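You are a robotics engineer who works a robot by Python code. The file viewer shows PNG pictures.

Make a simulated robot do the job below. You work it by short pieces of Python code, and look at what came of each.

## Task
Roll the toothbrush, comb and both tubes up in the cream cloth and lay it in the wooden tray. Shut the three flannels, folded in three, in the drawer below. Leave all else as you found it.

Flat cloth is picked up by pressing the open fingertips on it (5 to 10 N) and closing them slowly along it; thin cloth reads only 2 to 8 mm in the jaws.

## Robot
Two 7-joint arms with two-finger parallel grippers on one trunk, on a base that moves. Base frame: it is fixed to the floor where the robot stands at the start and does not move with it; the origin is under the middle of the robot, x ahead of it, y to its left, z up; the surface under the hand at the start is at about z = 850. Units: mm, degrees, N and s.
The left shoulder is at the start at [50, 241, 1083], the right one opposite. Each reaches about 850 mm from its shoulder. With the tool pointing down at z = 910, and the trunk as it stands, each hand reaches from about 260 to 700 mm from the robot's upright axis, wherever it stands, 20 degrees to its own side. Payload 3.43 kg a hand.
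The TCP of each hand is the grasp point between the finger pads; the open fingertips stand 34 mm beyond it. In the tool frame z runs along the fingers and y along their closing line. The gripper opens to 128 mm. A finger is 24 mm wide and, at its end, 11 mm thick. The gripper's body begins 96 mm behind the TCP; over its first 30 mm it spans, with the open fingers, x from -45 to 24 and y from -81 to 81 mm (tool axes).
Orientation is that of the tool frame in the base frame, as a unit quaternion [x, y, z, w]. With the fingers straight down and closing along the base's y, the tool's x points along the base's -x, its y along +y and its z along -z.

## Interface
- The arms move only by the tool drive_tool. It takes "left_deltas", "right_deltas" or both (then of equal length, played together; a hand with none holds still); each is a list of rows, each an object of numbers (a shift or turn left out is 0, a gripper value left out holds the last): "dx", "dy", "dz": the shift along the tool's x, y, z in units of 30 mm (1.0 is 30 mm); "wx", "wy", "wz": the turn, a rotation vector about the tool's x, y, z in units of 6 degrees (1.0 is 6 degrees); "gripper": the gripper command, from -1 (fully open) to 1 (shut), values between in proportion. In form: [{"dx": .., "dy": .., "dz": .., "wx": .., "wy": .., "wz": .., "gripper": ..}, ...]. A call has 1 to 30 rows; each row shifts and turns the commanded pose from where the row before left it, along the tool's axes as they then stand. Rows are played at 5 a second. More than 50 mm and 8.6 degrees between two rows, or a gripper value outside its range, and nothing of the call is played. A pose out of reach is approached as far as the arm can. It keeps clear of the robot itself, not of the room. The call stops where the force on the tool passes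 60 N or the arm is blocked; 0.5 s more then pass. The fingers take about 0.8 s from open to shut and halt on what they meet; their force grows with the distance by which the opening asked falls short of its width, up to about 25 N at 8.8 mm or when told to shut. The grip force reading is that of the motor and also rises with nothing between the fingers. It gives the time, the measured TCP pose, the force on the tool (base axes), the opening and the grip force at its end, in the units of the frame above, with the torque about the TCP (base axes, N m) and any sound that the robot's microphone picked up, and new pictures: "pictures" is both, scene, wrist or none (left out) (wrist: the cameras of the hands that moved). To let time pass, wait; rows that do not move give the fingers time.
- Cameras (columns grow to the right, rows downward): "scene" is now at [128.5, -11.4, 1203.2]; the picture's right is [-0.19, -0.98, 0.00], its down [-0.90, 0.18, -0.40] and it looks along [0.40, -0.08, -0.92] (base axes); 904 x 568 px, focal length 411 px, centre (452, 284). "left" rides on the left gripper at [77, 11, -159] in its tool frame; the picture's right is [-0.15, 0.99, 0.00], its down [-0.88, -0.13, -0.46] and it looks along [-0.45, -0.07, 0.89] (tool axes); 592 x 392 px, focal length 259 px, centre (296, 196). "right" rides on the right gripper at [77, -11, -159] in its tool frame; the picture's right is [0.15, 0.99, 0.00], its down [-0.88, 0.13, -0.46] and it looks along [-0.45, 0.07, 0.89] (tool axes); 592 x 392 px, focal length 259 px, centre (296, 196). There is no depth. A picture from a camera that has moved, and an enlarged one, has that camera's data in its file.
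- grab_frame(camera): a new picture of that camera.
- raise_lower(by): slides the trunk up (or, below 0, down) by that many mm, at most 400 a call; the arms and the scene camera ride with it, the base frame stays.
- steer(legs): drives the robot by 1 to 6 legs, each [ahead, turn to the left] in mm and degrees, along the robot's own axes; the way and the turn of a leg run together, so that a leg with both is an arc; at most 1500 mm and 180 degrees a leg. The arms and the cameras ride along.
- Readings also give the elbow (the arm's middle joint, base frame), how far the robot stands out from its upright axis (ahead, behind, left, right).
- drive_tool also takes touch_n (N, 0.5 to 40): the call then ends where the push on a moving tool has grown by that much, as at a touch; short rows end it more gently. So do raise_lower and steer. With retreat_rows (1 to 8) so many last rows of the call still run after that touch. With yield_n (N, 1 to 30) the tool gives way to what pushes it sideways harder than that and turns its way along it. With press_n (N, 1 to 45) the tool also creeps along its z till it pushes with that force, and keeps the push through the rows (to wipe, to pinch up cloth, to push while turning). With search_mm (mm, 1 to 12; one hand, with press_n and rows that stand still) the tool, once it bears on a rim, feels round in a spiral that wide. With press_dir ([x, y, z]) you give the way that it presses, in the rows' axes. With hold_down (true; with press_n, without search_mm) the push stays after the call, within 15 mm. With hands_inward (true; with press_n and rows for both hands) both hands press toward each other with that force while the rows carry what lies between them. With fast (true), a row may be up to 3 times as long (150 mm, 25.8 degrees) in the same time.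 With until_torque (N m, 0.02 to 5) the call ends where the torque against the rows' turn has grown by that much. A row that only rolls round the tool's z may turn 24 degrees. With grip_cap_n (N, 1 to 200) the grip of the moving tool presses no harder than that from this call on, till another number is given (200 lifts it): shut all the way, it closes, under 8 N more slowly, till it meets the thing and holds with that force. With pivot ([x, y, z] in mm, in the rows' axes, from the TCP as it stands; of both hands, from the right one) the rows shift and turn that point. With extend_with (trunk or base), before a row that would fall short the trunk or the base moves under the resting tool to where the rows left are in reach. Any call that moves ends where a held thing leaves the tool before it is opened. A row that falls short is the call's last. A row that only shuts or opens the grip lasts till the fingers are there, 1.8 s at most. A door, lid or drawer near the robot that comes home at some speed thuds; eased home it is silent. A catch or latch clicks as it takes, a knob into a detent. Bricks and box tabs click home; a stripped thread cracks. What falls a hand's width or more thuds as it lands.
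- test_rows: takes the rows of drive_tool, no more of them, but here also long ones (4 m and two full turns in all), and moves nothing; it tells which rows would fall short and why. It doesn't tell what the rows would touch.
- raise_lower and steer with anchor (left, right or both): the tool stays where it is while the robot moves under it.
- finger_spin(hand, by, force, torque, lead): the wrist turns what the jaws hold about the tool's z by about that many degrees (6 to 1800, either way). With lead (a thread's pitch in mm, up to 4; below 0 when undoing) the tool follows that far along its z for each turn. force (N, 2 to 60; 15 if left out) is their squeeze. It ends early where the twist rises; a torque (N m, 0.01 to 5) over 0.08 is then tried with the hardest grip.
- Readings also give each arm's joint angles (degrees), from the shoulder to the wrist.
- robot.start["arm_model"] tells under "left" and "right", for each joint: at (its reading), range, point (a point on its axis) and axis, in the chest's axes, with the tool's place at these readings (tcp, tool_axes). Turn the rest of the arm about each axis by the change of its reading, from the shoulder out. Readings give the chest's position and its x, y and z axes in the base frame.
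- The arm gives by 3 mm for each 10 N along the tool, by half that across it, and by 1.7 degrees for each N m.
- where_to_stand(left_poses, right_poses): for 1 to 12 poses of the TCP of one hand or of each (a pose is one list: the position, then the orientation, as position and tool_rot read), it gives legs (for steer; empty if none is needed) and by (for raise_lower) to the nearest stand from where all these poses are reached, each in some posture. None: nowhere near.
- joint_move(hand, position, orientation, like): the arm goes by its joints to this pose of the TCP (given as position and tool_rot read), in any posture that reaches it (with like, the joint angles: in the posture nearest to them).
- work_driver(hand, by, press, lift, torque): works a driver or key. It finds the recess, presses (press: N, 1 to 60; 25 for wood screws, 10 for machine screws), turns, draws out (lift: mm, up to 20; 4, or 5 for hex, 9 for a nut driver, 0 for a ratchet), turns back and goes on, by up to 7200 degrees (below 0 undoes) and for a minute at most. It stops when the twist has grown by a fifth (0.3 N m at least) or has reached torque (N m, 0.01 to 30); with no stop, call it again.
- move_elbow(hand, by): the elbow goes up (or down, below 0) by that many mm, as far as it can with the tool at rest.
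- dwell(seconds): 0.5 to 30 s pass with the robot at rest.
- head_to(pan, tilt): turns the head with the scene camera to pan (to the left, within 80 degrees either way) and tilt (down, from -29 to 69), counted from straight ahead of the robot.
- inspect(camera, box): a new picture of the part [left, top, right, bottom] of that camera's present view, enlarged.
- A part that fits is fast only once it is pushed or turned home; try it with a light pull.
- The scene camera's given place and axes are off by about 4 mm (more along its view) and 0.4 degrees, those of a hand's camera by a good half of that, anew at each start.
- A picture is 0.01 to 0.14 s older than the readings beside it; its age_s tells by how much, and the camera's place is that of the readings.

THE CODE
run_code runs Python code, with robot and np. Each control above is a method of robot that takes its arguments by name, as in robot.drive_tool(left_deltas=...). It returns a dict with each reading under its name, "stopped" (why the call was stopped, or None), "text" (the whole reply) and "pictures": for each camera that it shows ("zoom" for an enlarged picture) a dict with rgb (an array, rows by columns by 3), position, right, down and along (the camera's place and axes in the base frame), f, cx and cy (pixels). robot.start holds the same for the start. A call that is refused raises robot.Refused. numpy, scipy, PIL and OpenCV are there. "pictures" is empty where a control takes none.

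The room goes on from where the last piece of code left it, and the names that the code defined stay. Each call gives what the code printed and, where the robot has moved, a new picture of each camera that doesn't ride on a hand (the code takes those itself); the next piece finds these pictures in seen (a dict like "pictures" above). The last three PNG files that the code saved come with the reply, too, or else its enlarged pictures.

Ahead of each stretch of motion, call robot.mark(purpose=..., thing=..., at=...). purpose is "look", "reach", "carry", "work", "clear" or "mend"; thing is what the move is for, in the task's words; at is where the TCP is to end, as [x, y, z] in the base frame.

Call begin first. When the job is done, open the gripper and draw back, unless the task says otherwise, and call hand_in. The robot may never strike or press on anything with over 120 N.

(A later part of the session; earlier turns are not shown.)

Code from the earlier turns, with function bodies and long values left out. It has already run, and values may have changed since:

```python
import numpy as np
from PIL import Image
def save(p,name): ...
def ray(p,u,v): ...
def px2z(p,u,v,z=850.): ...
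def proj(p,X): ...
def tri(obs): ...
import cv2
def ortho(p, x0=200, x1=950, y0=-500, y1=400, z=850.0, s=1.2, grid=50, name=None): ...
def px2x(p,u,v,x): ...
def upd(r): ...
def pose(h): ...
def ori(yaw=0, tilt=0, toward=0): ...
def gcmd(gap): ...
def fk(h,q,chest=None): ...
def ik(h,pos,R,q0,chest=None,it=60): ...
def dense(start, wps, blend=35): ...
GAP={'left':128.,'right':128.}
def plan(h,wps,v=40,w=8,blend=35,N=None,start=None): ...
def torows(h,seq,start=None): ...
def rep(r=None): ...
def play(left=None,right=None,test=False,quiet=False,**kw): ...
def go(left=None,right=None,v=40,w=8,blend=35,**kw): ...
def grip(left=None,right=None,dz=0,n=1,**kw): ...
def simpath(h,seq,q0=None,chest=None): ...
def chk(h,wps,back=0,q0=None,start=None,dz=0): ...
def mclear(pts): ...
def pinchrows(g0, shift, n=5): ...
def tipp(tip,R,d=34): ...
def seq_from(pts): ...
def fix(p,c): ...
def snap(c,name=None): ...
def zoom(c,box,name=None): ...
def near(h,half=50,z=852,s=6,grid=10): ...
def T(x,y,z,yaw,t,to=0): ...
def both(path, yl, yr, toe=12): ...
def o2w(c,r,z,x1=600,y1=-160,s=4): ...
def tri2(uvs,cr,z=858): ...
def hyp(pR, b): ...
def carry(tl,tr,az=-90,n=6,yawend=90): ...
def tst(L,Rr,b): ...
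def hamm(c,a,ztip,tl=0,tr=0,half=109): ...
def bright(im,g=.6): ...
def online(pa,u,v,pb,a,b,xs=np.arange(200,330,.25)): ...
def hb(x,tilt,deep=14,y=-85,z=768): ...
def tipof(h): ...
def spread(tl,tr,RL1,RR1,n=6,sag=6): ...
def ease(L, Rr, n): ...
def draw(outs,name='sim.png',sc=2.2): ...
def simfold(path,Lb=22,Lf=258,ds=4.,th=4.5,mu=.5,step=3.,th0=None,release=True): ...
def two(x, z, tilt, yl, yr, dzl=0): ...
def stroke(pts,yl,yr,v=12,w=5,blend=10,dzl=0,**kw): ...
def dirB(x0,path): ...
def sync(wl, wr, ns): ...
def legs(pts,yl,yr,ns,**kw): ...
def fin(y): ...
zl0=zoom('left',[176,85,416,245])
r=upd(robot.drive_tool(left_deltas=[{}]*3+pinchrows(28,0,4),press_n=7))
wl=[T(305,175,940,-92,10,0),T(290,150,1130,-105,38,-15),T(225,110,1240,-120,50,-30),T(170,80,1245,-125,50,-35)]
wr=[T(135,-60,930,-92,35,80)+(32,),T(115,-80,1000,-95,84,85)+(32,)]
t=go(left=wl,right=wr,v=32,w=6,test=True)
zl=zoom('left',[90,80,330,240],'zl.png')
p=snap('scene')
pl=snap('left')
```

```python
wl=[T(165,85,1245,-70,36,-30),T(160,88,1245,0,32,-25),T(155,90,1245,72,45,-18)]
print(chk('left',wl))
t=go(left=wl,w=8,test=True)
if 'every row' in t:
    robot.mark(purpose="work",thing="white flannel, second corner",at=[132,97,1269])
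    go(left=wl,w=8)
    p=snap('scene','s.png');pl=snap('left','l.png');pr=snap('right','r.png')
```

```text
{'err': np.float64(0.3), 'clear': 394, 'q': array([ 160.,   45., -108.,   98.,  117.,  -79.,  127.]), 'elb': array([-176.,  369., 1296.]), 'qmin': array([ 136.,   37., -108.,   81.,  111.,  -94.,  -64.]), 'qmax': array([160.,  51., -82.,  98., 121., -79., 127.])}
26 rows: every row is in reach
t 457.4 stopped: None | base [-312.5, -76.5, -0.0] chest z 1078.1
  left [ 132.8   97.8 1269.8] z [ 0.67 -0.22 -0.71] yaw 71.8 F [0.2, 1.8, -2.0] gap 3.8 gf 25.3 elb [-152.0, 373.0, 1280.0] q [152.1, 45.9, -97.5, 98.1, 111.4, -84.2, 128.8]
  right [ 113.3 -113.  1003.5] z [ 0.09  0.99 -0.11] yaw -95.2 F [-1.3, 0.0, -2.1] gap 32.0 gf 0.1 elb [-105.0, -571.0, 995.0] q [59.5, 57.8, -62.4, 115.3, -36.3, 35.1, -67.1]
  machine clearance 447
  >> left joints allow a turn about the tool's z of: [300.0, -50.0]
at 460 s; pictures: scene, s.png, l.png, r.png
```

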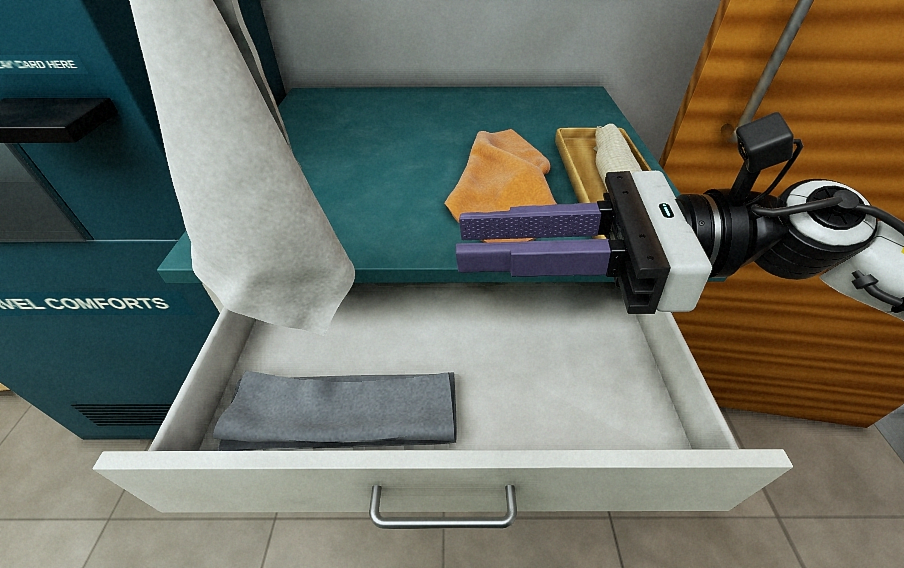

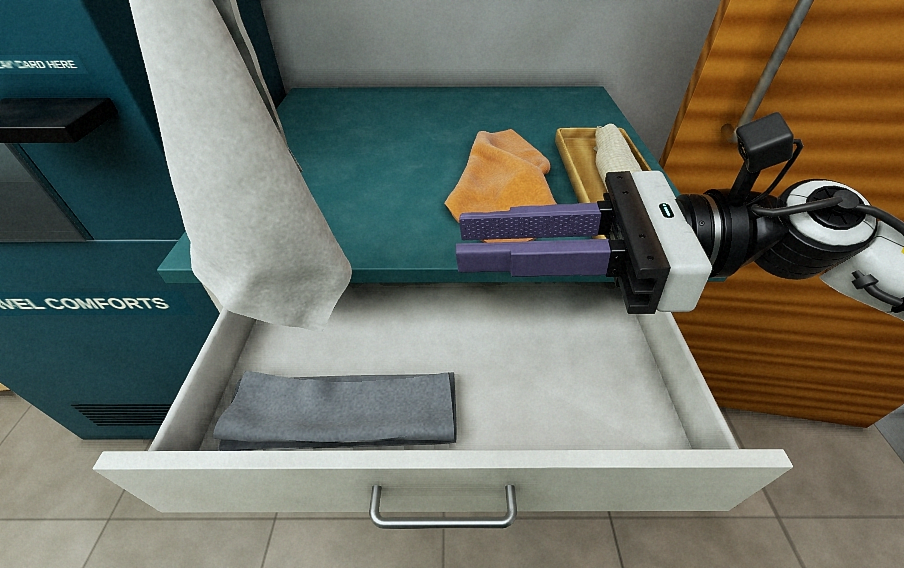

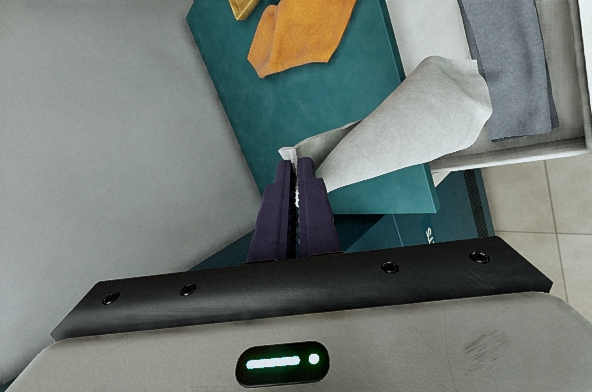

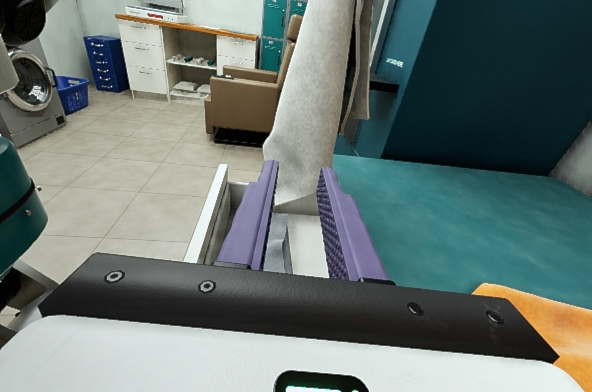

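```python
zs=zoom('scene',[180,0,400,220],'zs.png');zl=zoom('left',[260,40,510,220],'zl.png');zr=zoom('right',[270,0,440,160],'zr.png')
```

```text
at 461 s; pictures: zs.png, zl.png, zr.png
```

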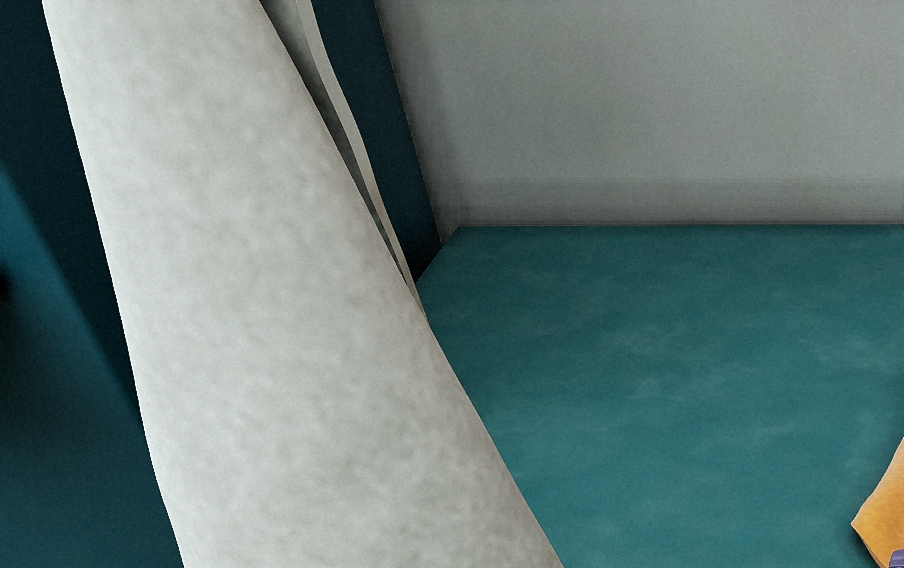

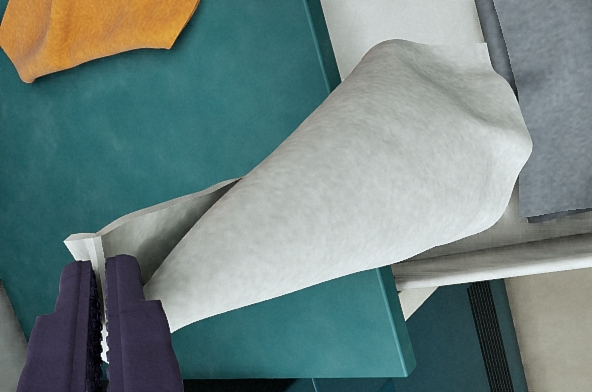

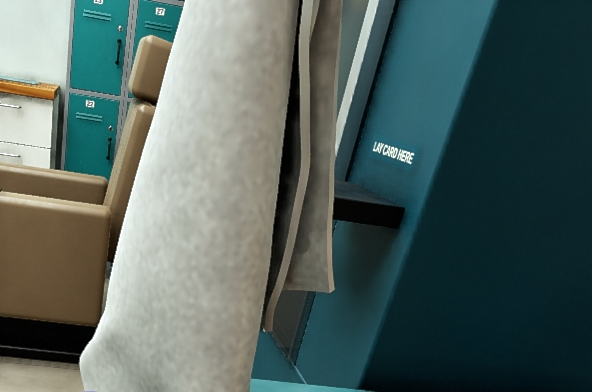

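```python
def onray(pic,u,v,f,ts=np.arange(60,700,.5)):
    d=np.array(pic['along'])+(u-pic['cx'])/pic['f']*np.array(pic['right'])+(v-pic['cy'])/pic['f']*np.array(pic['down']);d/=np.linalg.norm(d)
    P=np.array(pic['position'])+ts[:,None]*d;return P[np.argmin([abs(f(q)) for q in P])]
g=tipof('left');zrA=zr
for Ld in(240,250,260): print(Ld,onray(zr,332,291,lambda q:np.linalg.norm(q-g)-Ld+ (1e3 if q[1]<0 else 0)).round(),onray(zr,268,330,lambda q:np.linalg.norm(q-g)-Ld-10+(1e3 if q[1]<0 else 0)).round())
for y in(30,60,90):print(y,onray(zr,332,291,lambda q:q[1]-y).round(),onray(zr,268,330,lambda q:q[1]-y).round())
print('C4 edge',online(zs,395,250,zr,(298,150),(288,250),np.arange(100,300,.25)),online(zs,330,70,zr,(305,40),(305,120),np.arange(100,300,.25)))
print(chk('right',[T(205,-20,1022,-90,84,90)]),chk('right',[T(205,80,1022,-90,84,90)]))
```

```text
240 [ 215.   55. 1016.] [ 171.    4. 1009.]
250 [ 229.   89. 1007.] [189.  61. 990.]
260 [ 239.  113. 1000.] [199.  91. 979.]
30 [ 205.   30. 1023.] [ 179.   30. 1000.]
60 [ 217.   60. 1014.] [188.  60. 990.]
90 [ 229.   90. 1006.] [198.  90. 980.]
C4 edge [ 181.7   74.4 1096.7] [ 166.2   70.2 1149.3]
{'err': np.float64(0.0), 'clear': 646, 'q': array([ 70.,  36., -64.,  87., -37.,  48., -68.]), 'elb': array([ -16., -485.,  995.]), 'qmin': array([ 62.,  36., -64.,  87., -37.,  37., -68.]), 'qmax': array([ 70.,  53., -63., 110., -37.,  48., -66.])} {'err': np.float64(0.0), 'clear': 550, 'q': array([ 73.,  22., -69.,  82., -42.,  39., -64.]), 'elb': array([  19., -419.,  999.]), 'qmin': array([ 62.,  22., -69.,  82., -42.,  34., -65.]), 'qmax': array([ 73.,  54., -64., 112., -38.,  39., -62.])}
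at 461 s; pictures: none, as the robot has not moved
```

```python
robot.mark(purpose="reach",thing="white flannel, second corner",at=[224,-24,1026])
go(right=[T(200,-55,1018,-92,84,88)+(28,),T(224,10,1022,-90,84,90)+(26,)],v=25,blend=30)
zr=zoom('right',[216,40,396,200],'zr.png');p=snap('scene');pl=snap('left','l.png')
```

```text
t 463.2 stopped: None | base [-312.5, -76.5, -0.0] chest z 1078.0
  left [ 132.8   97.7 1269.7] z [ 0.67 -0.22 -0.71] yaw 71.8 F [0.2, 1.1, -2.2] gap 3.8 gf 25.1 elb [-152.0, 373.0, 1280.0] q [152.1, 45.9, -97.5, 98.0, 111.4, -84.2, 128.7]
  right [ 223.4  -23.1 1026.1] z [-0.    0.99 -0.11] yaw -89.8 F [-1.0, 0.1, -2.4] gap 27.0 gf 0.2 elb [2.9, -455.0, 998.0] q [71.7, 29.3, -65.9, 80.1, -37.7, 47.9, -68.6]
  machine clearance 447
  >> right joints allow a turn about the tool's z of: [300.0, -120.0]
at 463 s; pictures: scene, zr.png, l.png
```

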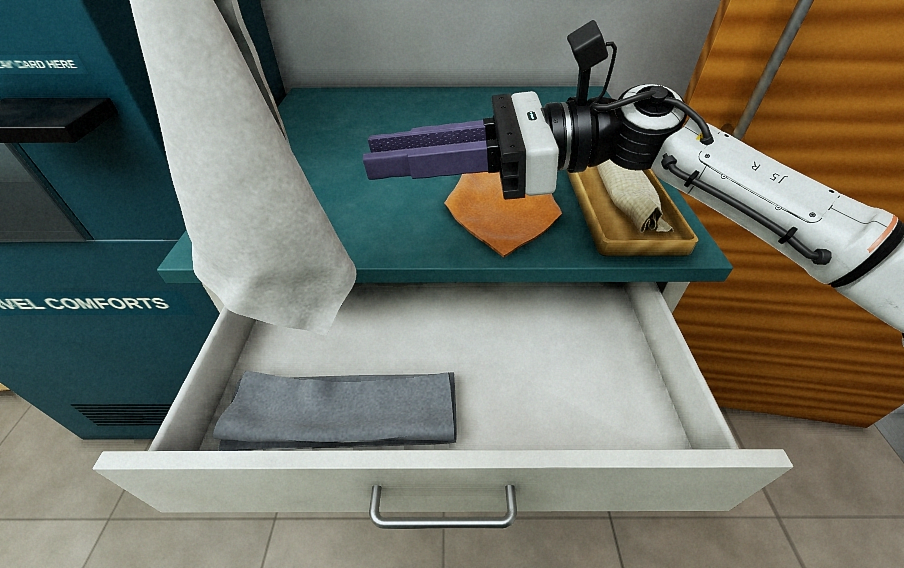

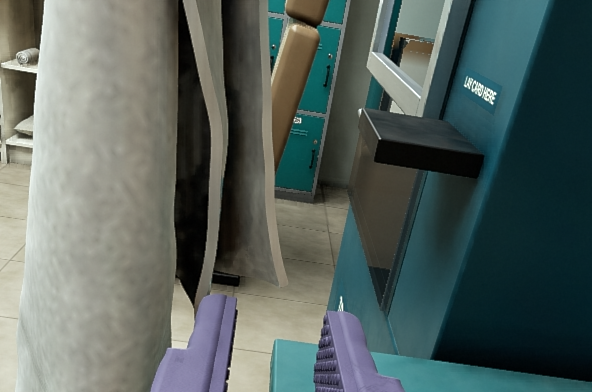

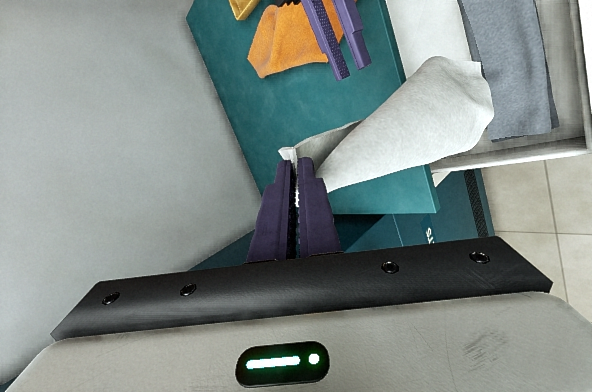

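```python
C=tri([(zrA,331,291),(zr,283,286)]);print(C)
ys=np.arange(0,200,.25)
def online2(pa,u,v,pb,a,b):
    a=np.array(a,float);b=np.array(b,float);n=np.array([b[1]-a[1],a[0]-b[0]]);n/=np.linalg.norm(n)
    return onray(pa,u,v,lambda q:(np.array(proj(pb,q))[:2]-a)@n,np.arange(150,500,.5)).round(1)
print('edge up',online2(zr,274,250,zrA,(330,280),(331,200)),online2(zr,270,180,zrA,(331,230),(333,100)))
print('lower edge',online2(zr,240,275,zrA,(331,291),(287,289)))
print('C4',online2(zr,204,285,zrA,(268,330),(285,270)))
```

```text
(array([ 226.19,   83.07, 1007.58]), [array([0.4, 1.4]), array([-0.6, -1.7])])
edge up [ 220.1   81.8 1023.1] [ 214.4   87.7 1050.1]
lower edge [ 207.2   98.3 1002.4]
C4 [ 193.    72.4 1007. ]
at 463 s; pictures: none, as the robot has not moved
```

```python
go(right=[T(231,52,1023,-76,86,104)+(25,),T(217,104,1023,-76,86,104)+(25,)],v=14,blend=8)
zr=zoom('right',[216,80,396,240],'zr.png')
```

```text
t 465.3 stopped: None | base [-312.5, -76.5, -0.0] chest z 1078.0
  left [ 132.8   97.8 1269.7] z [ 0.67 -0.22 -0.71] yaw 71.8 F [-0.1, 1.1, -3.1] gap 3.8 gf 25.0 elb [-152.0, 373.0, 1280.0] q [152.1, 45.9, -97.5, 98.0, 111.4, -84.2, 128.7]
  right [ 225.9   71.  1025.7] z [-0.24  0.97 -0.07] yaw -76.1 F [-2.1, 0.1, -1.8] gap 27.0 gf 0.1 elb [38.0, -330.0, 1008.0] q [75.4, 5.4, -64.3, 49.4, -34.8, 66.2, -79.7]
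  machine clearance 447
  >> right joints allow a turn about the tool's z of: [280.0, -100.0]
at 466 s; pictures: scene, zr.png
```

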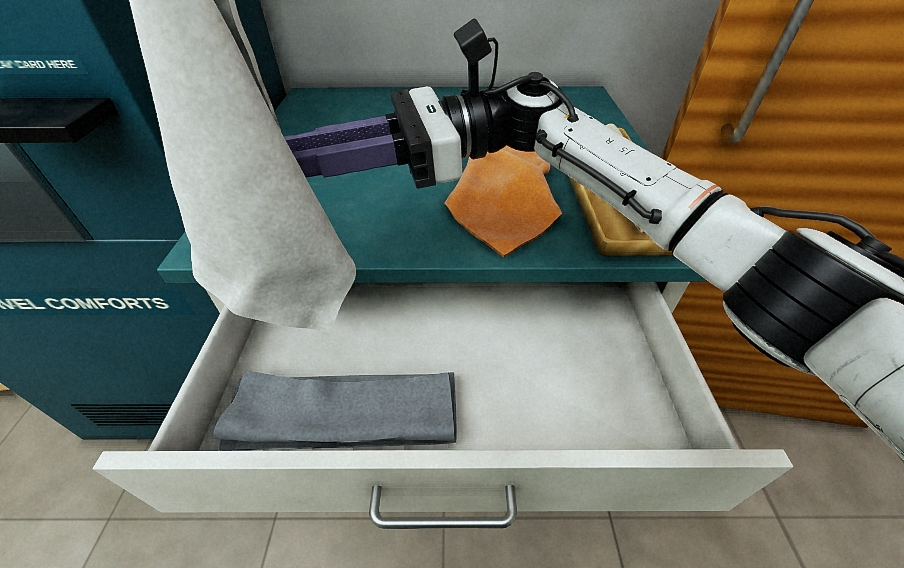

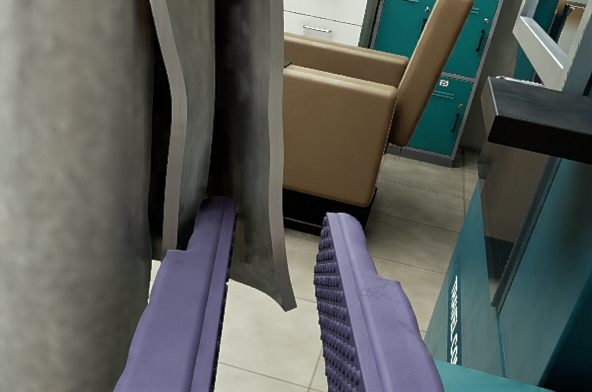

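```python
pR,RR=pose('right')
c=onray(zr,290,308,lambda q:q[2]-1008);loc=RR.inv().apply(c-pR);print(c.round(1),'depth',(34-loc[2]).round(1),loc.round(1))
more=float(np.clip(21-(34-loc[2]),0,8))
sq=[(pR+RR.apply([0,-2,more]),RR,22),(pR+RR.apply([0,-3,more]),RR,13),(pR+RR.apply([0,-3,more]),RR,0),(pR+RR.apply([0,-3,more]),RR,0)]
play(right=sq)
zr=zoom('right',[216,80,396,240],'zr.png')
```

```text
[ 227.    87.4 1008.1] depth 17.2 [-16.6   5.   16.8]
t 472.6 stopped: None | base [-312.5, -76.5, -0.0] chest z 1078.0
  left [ 132.8   97.7 1269.7] z [ 0.67 -0.22 -0.71] yaw 71.8 F [-0.2, 1.1, -3.1] gap 3.8 gf 24.8 elb [-152.0, 373.0, 1280.0] q [152.1, 45.9, -97.5, 98.0, 111.4, -84.2, 128.7]
  right [ 221.5   74.2 1025.6] z [-0.24  0.97 -0.07] yaw -76.1 F [-0.2, 0.0, -1.8] gap 4.0 gf 4.5 elb [38.0, -332.0, 1006.0] q [75.1, 5.8, -64.4, 51.2, -35.0, 65.0, -79.1]
  machine clearance 447
  >> right joints allow a turn about the tool's z of: [280.0, -100.0]
at 473 s; pictures: scene, zr.png
```

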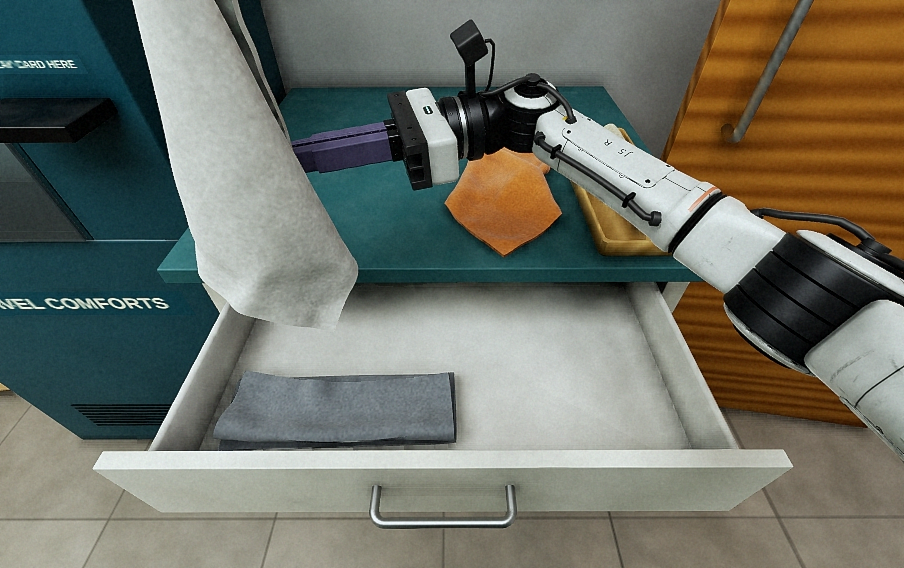

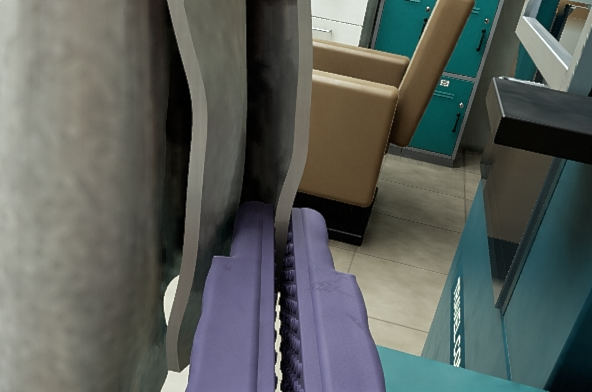

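```python
YL,YR=198,-55
L,Rr=spread((82,YL,1022),(82,YR,1022),ori(-90,-5,0),ori(-90,-5,0),n=8,sag=10)
a=[]
for k,(pp,R_) in zip(np.linspace(0,1,9)[1:],L):
    tp=pp+R_.apply([0,0,34]);kk=min(1,k*1.15);a.append(T(*tp,72-162*kk,45*(1-k)**1.3-5*k,-18*(1-k)))
L=a
S=ease(L,Rr,28)
o=simpath('left',S['left']);print([round(x[1]) for x in o],o[-1][0].round(),min(x[2] for x in o))
print([ (pp+R_.apply([0,0,34])).round() for pp,R_ in L]);print([ (pp+R_.apply([0,0,34])).round() for pp,R_ in Rr])
try:
    t=play(**S,test=True)
    print(max(np.hypot(np.hypot(r_['wx'],r_['wy']),r_['wz'])*6 for r_ in torows('left',S['left'])))
except Exception as e: print(e)
```

```text
[0, 0, 0, 0, 0, 0, 0, 0, 0, 0, 0, 0, 0, 0, 0, 0, 0, 0, 0, 0, 0, 0, 0, 0, 0, 0, 0, 0] [ 122.   53.  -92.   99.  117. -113.  -39.] 308.1847922065032
[array([ 143.,  110., 1230.]), array([ 132.,  130., 1211.]), array([ 121.,  148., 1187.]), array([ 112.,  164., 1160.]), array([ 103.,  178., 1130.]), array([  96.,  188., 1097.]), array([  88.,  195., 1060.]), array([  82.,  198., 1022.])]
[array([ 200.,   80., 1010.]), array([ 186.,   54., 1002.]), array([171.,  29., 997.]), array([155.,   6., 996.]), array([138., -14., 998.]), array([ 120.,  -32., 1004.]), array([ 101.,  -46., 1012.]), array([  82.,  -55., 1022.])]
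28 rows: every row is in reach
8.937426478981955
at 473 s; pictures: scene
```

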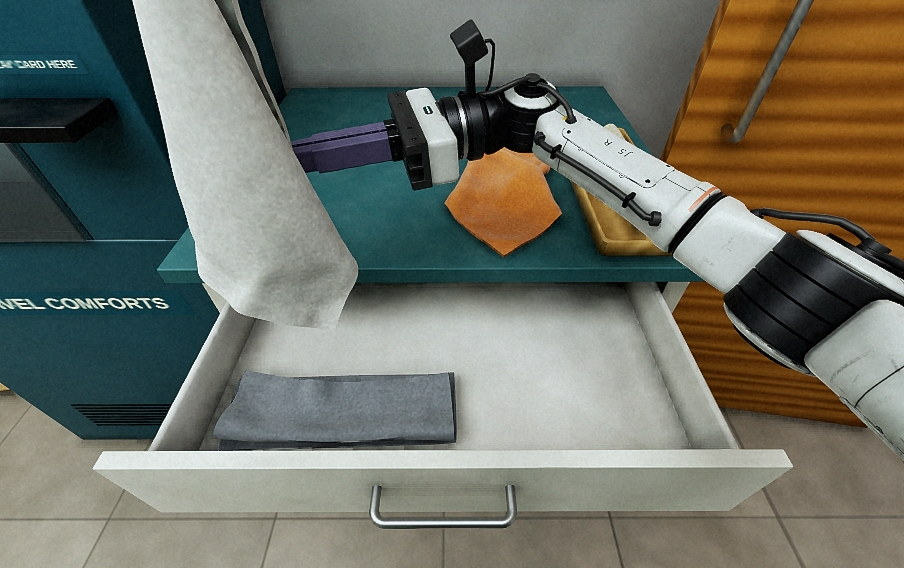

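```python
L,Rr=spread((78,YL,1030),(78,YR,1030),ori(-90,0,0),ori(-90,0,0),n=8,sag=10)
a=[];b=[]
for k,(pp,R_),(pq,Rq) in zip(np.linspace(0,1,9)[1:],L,Rr):
    up=np.array([0,0,30*np.sin(np.pi*k)])
    tp=pp+R_.apply([0,0,34])+up;kk=min(1,k*1.08);a.append(T(*tp,72-162*kk,45*(1-k),-18*(1-k)));b.append((pq+up,Rq))
S=ease(a,b,30)
mx=max(np.hypot(np.hypot(r_['wx'],r_['wy']),r_['wz'])*6 for r_ in torows('left',S['left']));print(mx)
t=play(**S,test=True)
if 'every row' in t and mx<8.6:
    robot.mark(purpose="work",thing="white flannel",at=[78,YR,1064])
    play(**S)
    p=snap('scene','s.png');pl=snap('left','l.png');pr=snap('right','r.png')
```

```text
7.806446733489463
30 rows: every row is in reach
t 479.1 stopped: None | base [-312.5, -76.5, -0.0] chest z 1078.1
  left [  77.6  197.3 1063.7] z [ 0. -0. -1.] yaw -89.6 F [0.2, 0.6, -0.6] gap 3.8 gf 25.2 elb [-113.0, 408.0, 1199.0] q [130.1, 55.4, -98.9, 104.0, 118.3, -107.6, -38.2]
  right [  78.6  -56.3 1064.3] z [-0. -0. -1.] yaw -90.0 F [-1.5, -0.6, -1.0] gap 4.0 gf 4.2 elb [-14.0, -339.0, 1259.9] q [126.3, 7.4, -94.4, 82.1, -54.2, 95.6, -15.1]
  machine clearance 334
  >> left joints allow a turn about the tool's z of: [130.0, -220.0]
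  >> right joints allow a turn about the tool's z of: [220.0, -160.0]
at 481 s; pictures: scene, s.png, l.png, r.png
```

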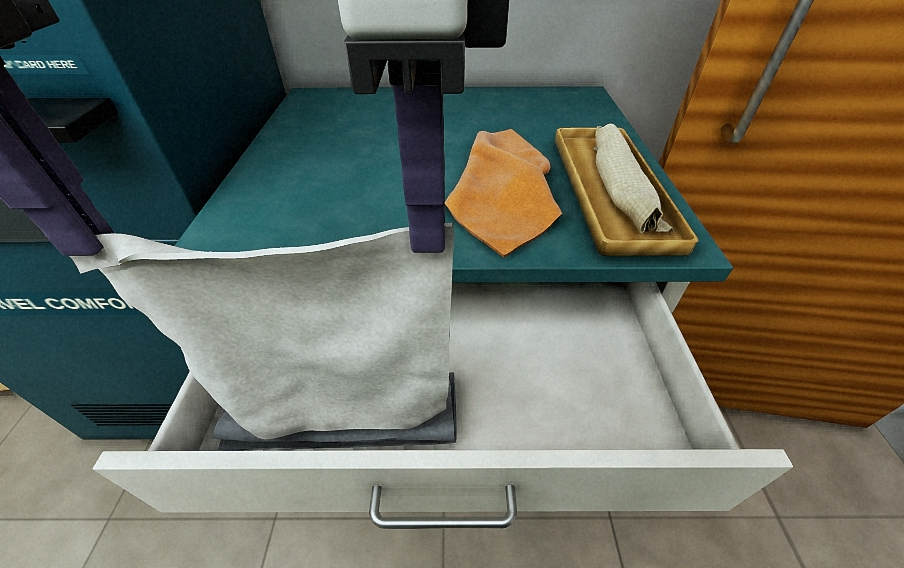

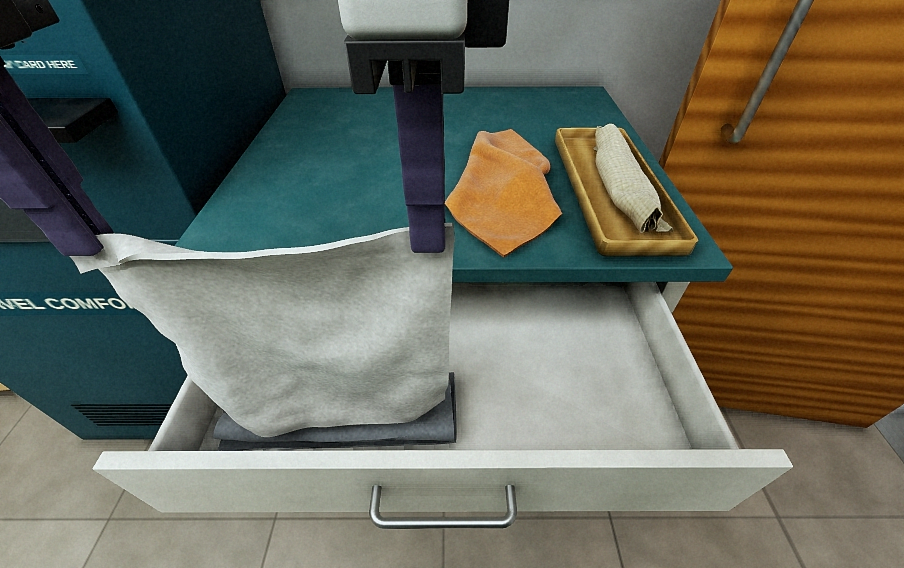

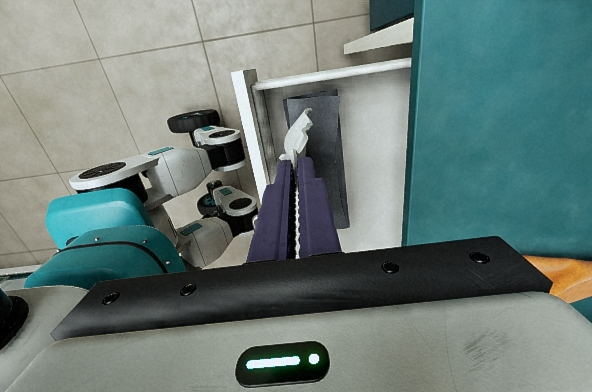

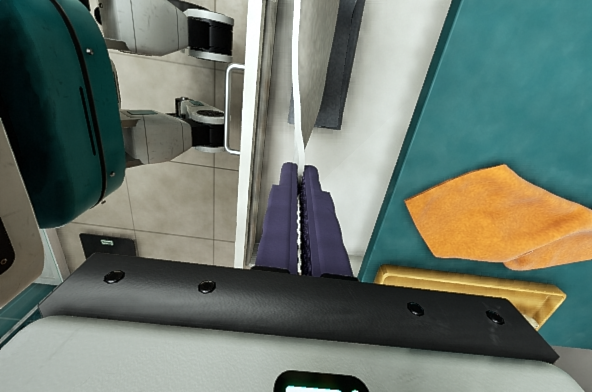

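```python
p=snap('scene');pl=snap('left');pr=snap('right')
zs=zoom('scene',[160,320,480,470],'zs.png');zl=zoom('left',[255,80,365,170],'zl.png');zr=zoom('right',[250,40,390,170],'zr.png')
```

```text
at 482 s; pictures: zs.png, zl.png, zr.png
```

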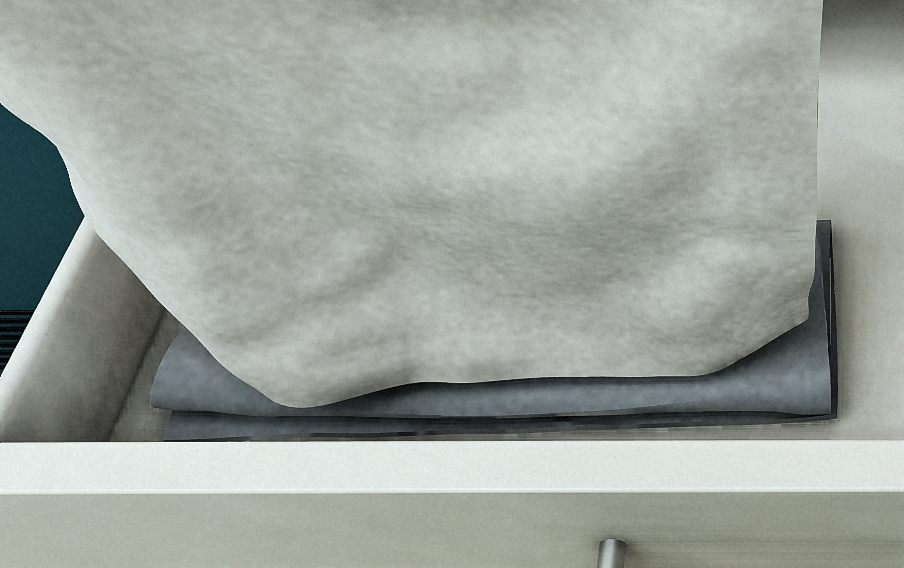

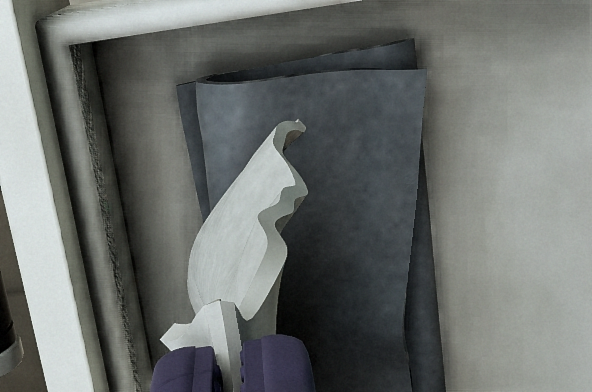

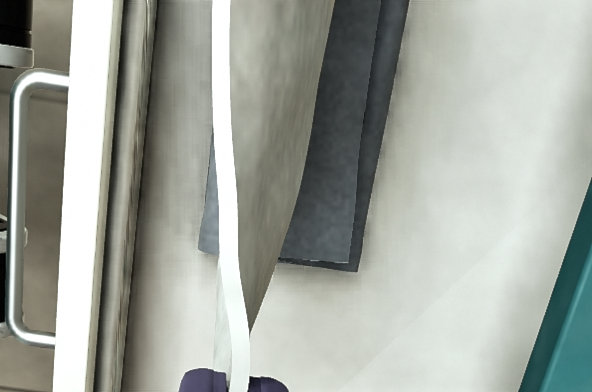

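```python
FZ=736
def dirA(x0,path): return [(x0-x,FZ+z,-t) for x,z,t in path]
pts=[(156,1020,3),(156,1004,4),(134,991,6),(76,FZ+189,8)]
t=legs(pts+dirA(152,[(97,176,-8),(62,159,-8),(-7,91,-14),(-7,73,-22),(27,57,-20),(61,30,-15)]),YL,YR,[2,1,1,2,1,2,3,2,2,2],test=True)
if 'every row' in t:
    robot.mark(purpose="work",thing="white flannel, fold in three",at=[71,YR,959])
    legs(pts,YL,YR,[9,3,4,8])
    p=snap('scene','s.png');zl=zoom('left',[220,40,440,200],'zl.png');zr=zoom('right',[190,0,450,190],'zr.png')
```

```text
18 rows: every row is in reach
t 488.1 stopped: None | base [-312.5, -76.5, -0.0] chest z 1077.9
  left [ 72.1 198.  958.8] z [ 0.14 -0.   -0.99] yaw -90.2 F [0.0, -0.5, -1.1] gap 3.8 gf 25.1 elb [-137.0, 439.0, 1152.0] q [122.3, 65.7, -103.2, 123.2, 103.3, -92.1, -33.4]
  right [ 71.  -54.5 958.8] z [ 0.13  0.   -0.99] yaw -89.9 F [0.0, 1.2, 0.3] gap 4.0 gf 4.4 elb [-2.0, -350.0, 1241.0] q [122.7, 9.4, -102.1, 101.5, -66.9, 77.9, -3.2]
  machine clearance 368
  >> left joints allow a turn about the tool's z of: [140.0, -210.0]
  >> right joints allow a turn about the tool's z of: [220.0, -170.0]
at 489 s; pictures: scene, s.png, zl.png, zr.png
```

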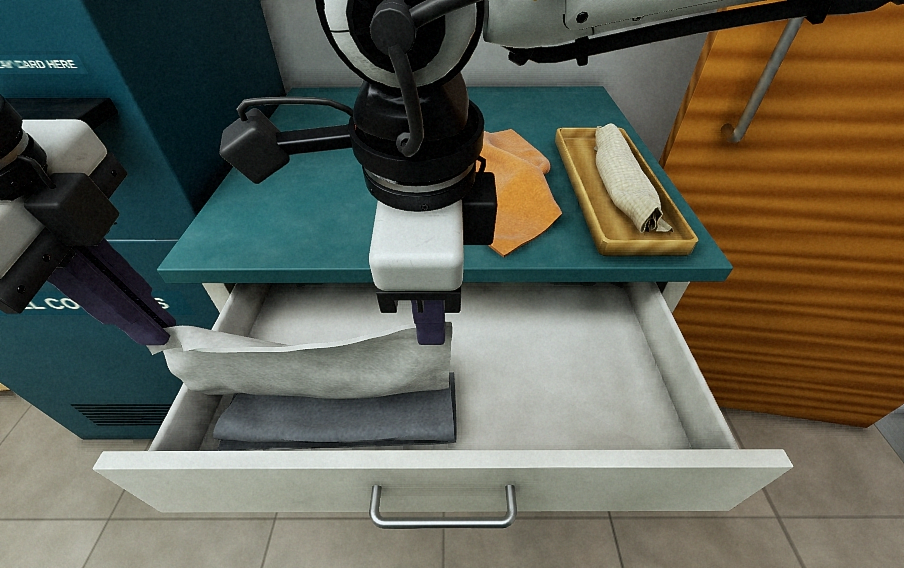

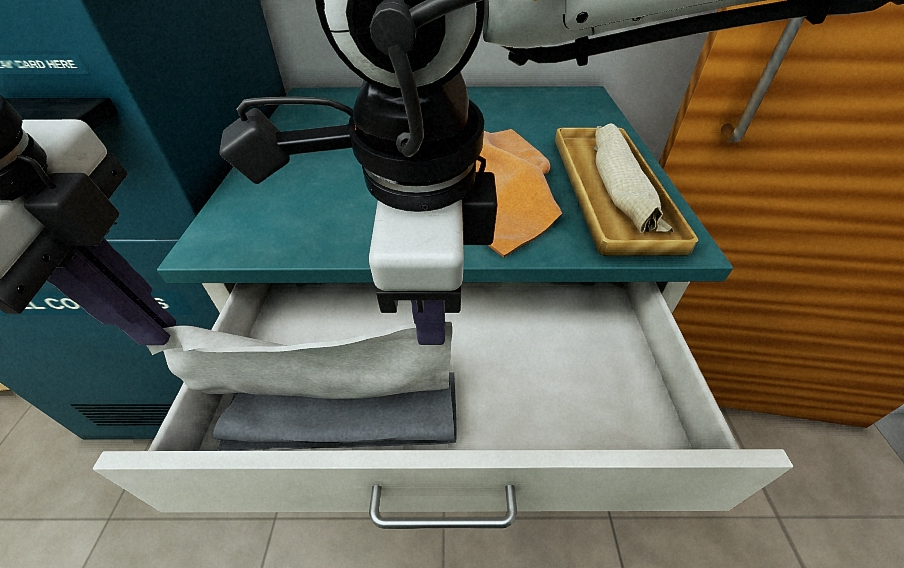

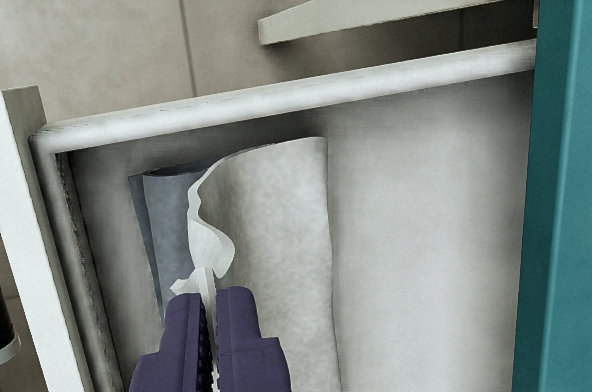

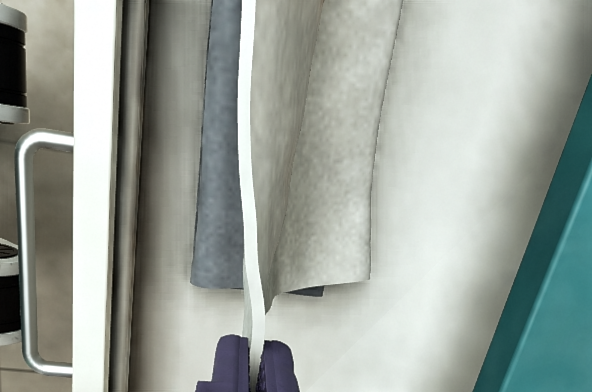

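```python
for zz in(728,738): print(zz,[px2z(zl,*uv,zz).round() for uv in[(326,137),(331,270),(340,380)]],[px2z(zr,*uv,zz).round() for uv in[(370,279),(378,140),(402,5)]],'grey',px2z(zr,323,295,zz).round(),px2z(zr,191,286,zz).round())
print([px2x(p,*uv,80).round() for uv in[(215,394),(330,398),(449,388)]])
im=zl['rgb'].copy()
x0=px2z(zl,326,137,735)[0]
for Lf,col in((256,(255,0,0)),(268,(0,255,0))):
    o=simfold([(-8,Lf+6,-5),(20,Lf-8,-5),(x0-76,925-733,-8)],15,Lf=Lf)[-1]
    print(Lf,'edge',x0-o[0][-1])
    P=np.array([proj(zl,[x0-x,214,z+733])[:2] for x,z in zip(o[0],o[1])]);cv2.polylines(im,[P.astype(np.int32)],False,col,1)
Image.fromarray(im).save('zl.png')
```

```text
728 [array([176., 221., 728.]), array([173., 139., 728.]), array([174.,  57., 728.])] [array([196., -58., 728.]), array([177.,  35., 728.]), array([172., 109., 728.])] grey [162. -74. 728.] [ 62. -79. 728.]
738 [array([173., 222., 738.]), array([170., 142., 738.]), array([171.,  63., 738.])] [array([192., -56., 738.]), array([173.,  34., 738.]), array([168., 107., 738.])] grey [159. -72. 738.] [ 61. -76. 738.]
[array([ 80., 193., 810.]), array([ 80.,  65., 800.]), array([ 80., -71., 822.])]
256 edge 176.9137624310723
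268 edge 177.66129456529808
at 489 s; pictures: zl.png
```

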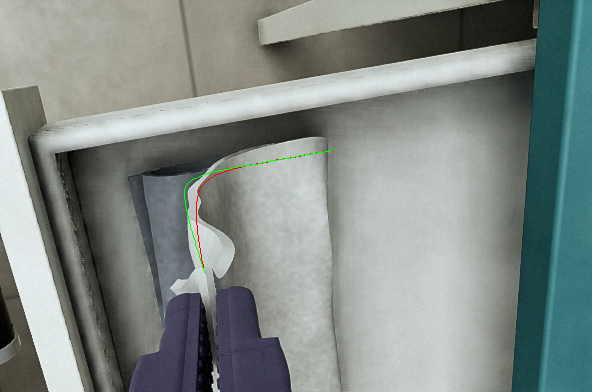

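```python
X0=174;FZ=735
PA=[(100,177,-8),(64,160,-8),(-7,92,-14),(-7,74,-22),(28,58,-20),(64,31,-15)]
legs(dirA(X0,PA[:4]),YL,YR,[2,4,8,3])
p=snap('scene');zs=zoom('scene',[160,300,490,480],'zs.png');zl=zoom('left',[150,60,400,240],'zl.png');zr=zoom('right',[130,0,450,220],'zr.png')
```

```text
t 492.6 stopped: None | base [-312.5, -76.5, -0.0] chest z 1077.9
  left [168.7 198.7 841.1] z [ 0.38  0.   -0.93] yaw -89.8 F [-0.8, 0.4, -1.4] gap 3.8 gf 24.8 elb [-105.0, 430.0, 1114.0] q [105.5, 62.3, -112.0, 119.0, 72.7, -67.6, -28.8]
  right [168.8 -55.4 840.6] z [ 0.38 -0.01 -0.93] yaw -89.8 F [-1.3, 0.1, -0.7] gap 3.8 gf 4.2 elb [26.0, -320.0, 1189.0] q [112.7, 3.5, -117.9, 97.1, -93.2, 62.5, 4.0]
  machine clearance 332
  >> left joints allow a turn about the tool's z of: [140.0, -200.0]
  >> right joints allow a turn about the tool's z of: [170.0, -170.0]
at 493 s; pictures: scene, zs.png, zl.png, zr.png
```

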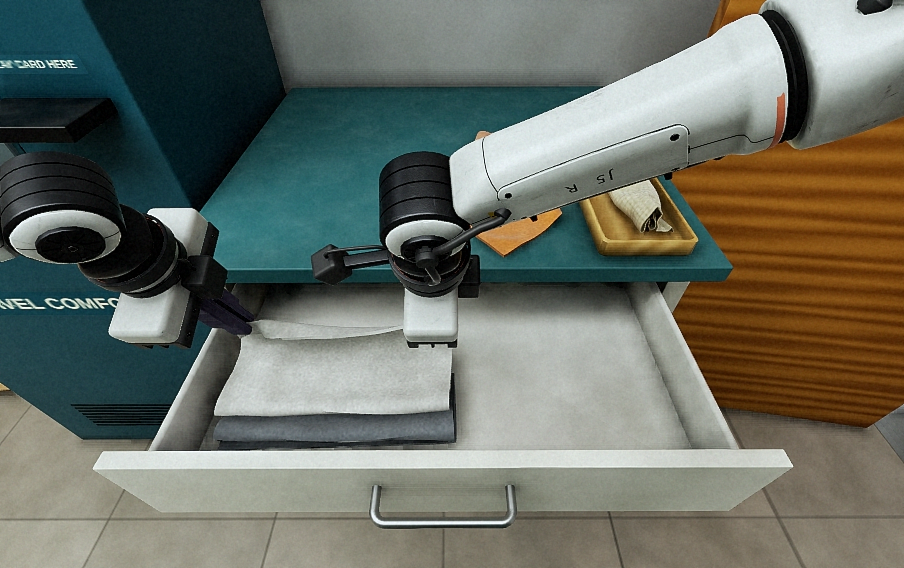

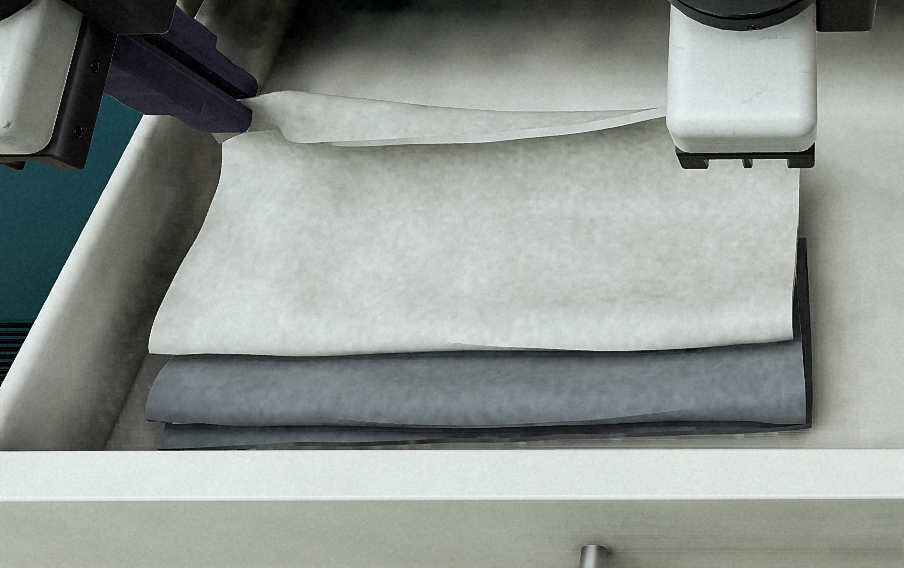

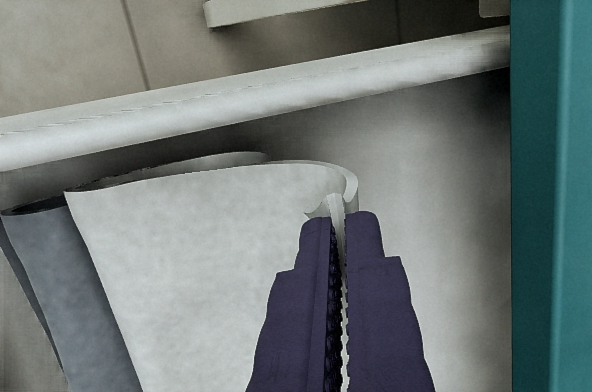

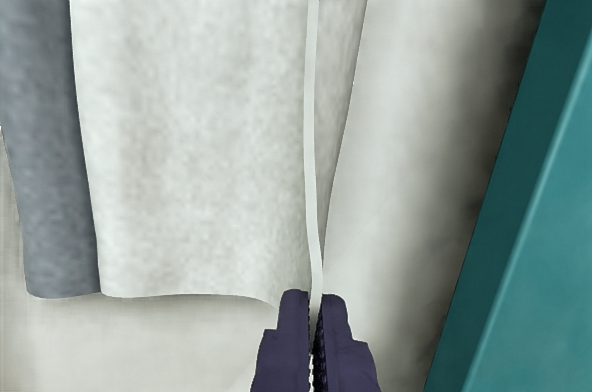

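```python
print([px2z(p,*uv,745).round() for uv in[(216,415),(340,414),(449,410)]])
legs(dirA(X0,PA[4:]),YL,YR,[4,6])
p=snap('scene');zs=zoom('scene',[160,300,490,480],'zs.png');zl=zoom('left',[190,60,440,240],'zl.png');zr=zoom('right',[160,0,480,220],'zr.png')
```

```text
[array([ 88., 221., 745.]), array([ 89.,  66., 745.]), array([ 94., -70., 745.])]
t 495.2 stopped: None | base [-312.5, -76.5, -0.0] chest z 1079.0
  left [100.5 198.6 798.5] z [ 0.26 -0.   -0.96] yaw -90.0 F [0.2, 0.8, -2.0] gap 3.8 gf 25.3 elb [-123.0, 440.0, 1104.0] q [104.1, 66.2, -117.3, 127.0, 71.6, -68.0, -25.2]
  right [101.2 -54.4 798.6] z [ 0.26  0.   -0.97] yaw -90.2 F [-2.4, 0.3, -0.6] gap 3.8 gf 4.2 elb [31.0, -317.0, 1175.0] q [109.7, 2.8, -118.8, 104.5, -92.8, 61.1, 11.3]
  machine clearance 369
  >> left joints allow a turn about the tool's z of: [150.0, -200.0]
  >> right joints allow a turn about the tool's z of: [160.0, -180.0]
at 495 s; pictures: scene, zs.png, zl.png, zr.png
```

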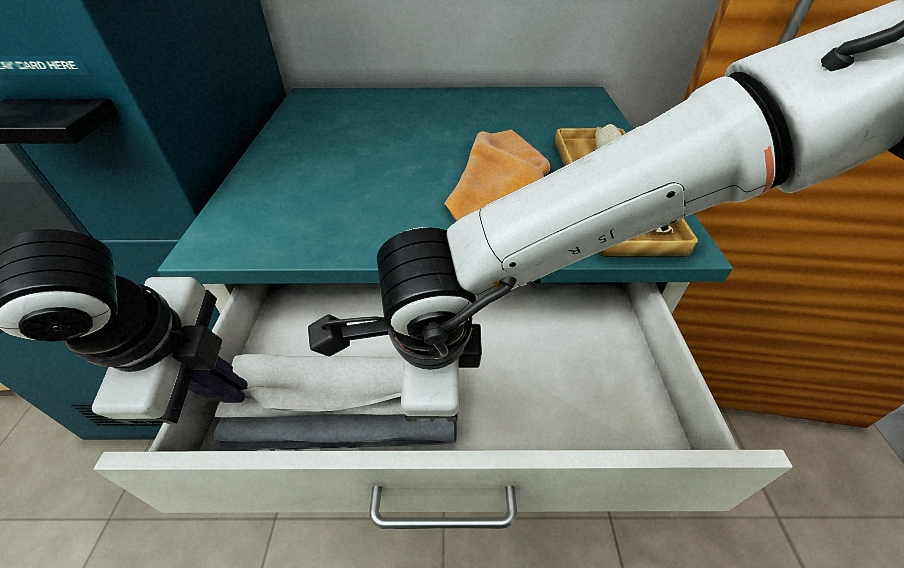

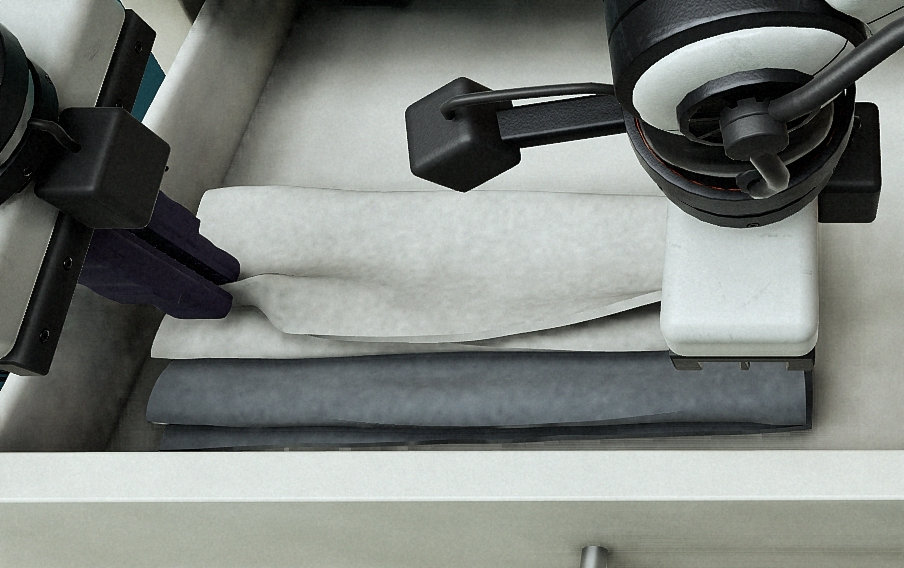

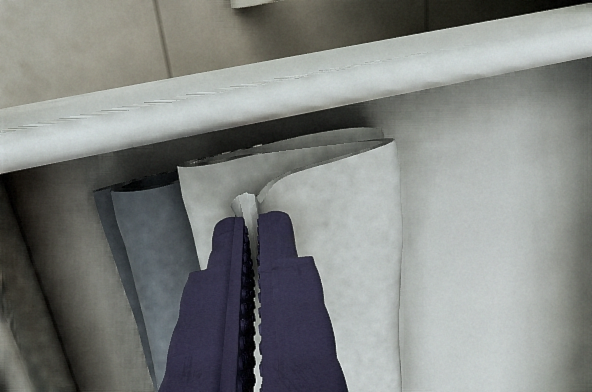

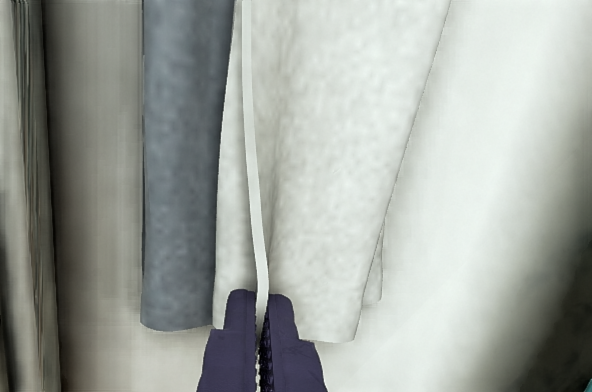

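```python
robot.mark(purpose="clear",thing="white flannel",at=[100,YR,900])
def fin(y): return [T(108,y,767,-90,13,0),T(104,y,766,-90,9,0),T(82,y,764,-90,4,0),T(90,y,815,-90,3,0)]
S=sync(fin(YL),fin(YR),[2,2,3,3]);gs=[14,24,32,36,36,36,36,36,34,32]
for h in S: S[h]=[(a,b,g) for (a,b,_),g in zip(S[h],gs)]
play(**S,quiet=True)
wl=[T(120,170,900,-85,4,0)+(30,),T(230,-30,930,-55,14,-35)+(28,),T(290,-140,892,-42,20,-42)+(28,)]
wr=[T(90,-90,900,-90,10,70)+(30,),T(90,-170,990,-95,84,85)+(28,)]
print(chk('left',wl),chk('right',wr))
t=go(left=wl,right=wr,v=35,test=True)
if 'every row' in t:
    robot.mark(purpose="reach",thing="orange flannel",at=[283,-134,890])
    go(left=wl,right=wr,v=35)
    p=snap('scene');zs=zoom('scene',[160,300,490,480],'zs.png')
    Image.fromarray(near('left',60,855,6,10)).save('o.png')
```

```text
{'err': np.float64(0.0), 'clear': 326, 'q': array([ 104.,    3., -102.,   61.,  103.,  -68.,   15.]), 'elb': array([  39.,  161., 1152.]), 'qmin': array([ 104.,    3., -109.,   61.,   96.,  -87.,  -33.]), 'qmax': array([ 115.,   61., -102.,  118.,  105.,  -68.,   15.])} {'err': np.float64(0.2), 'clear': 509, 'q': array([ 71.,  76., -80., 116., -11.,  45., -92.]), 'elb': array([-175., -614., 1051.]), 'qmin': array([  71.,   11., -109.,  101.,  -74.,   42.,  -92.]), 'qmax': array([116.,  76., -80., 121., -11.,  71.,  -6.])}
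14 rows: every row is in reach
t 501.0 stopped: None | base [-312.5, -76.5, -0.0] chest z 1078.1
  left [ 281.8 -132.9  923.6] z [ 0.25 -0.23 -0.94] yaw -42.2 F [-0.6, 0.5, -1.7] gap 29.9 gf 0.1 elb [38.0, 159.0, 1153.0] q [104.9, 2.8, -102.7, 60.5, 104.1, -67.9, 14.7]
  right [  87.  -204.8  993. ] z [ 0.09  0.99 -0.1 ] yaw -94.9 F [-0.1, -0.3, -2.0] gap 28.8 gf 0.0 elb [-175.0, -614.0, 1051.0] q [71.0, 76.0, -80.3, 115.9, -10.5, 45.0, -92.5]
  machine clearance 378
  >> left joints allow a turn about the tool's z of: [180.0, -160.0]
  >> right joints allow a turn about the tool's z of: [290.0, -120.0]
at 501 s; pictures: scene, zs.png, o.png
```

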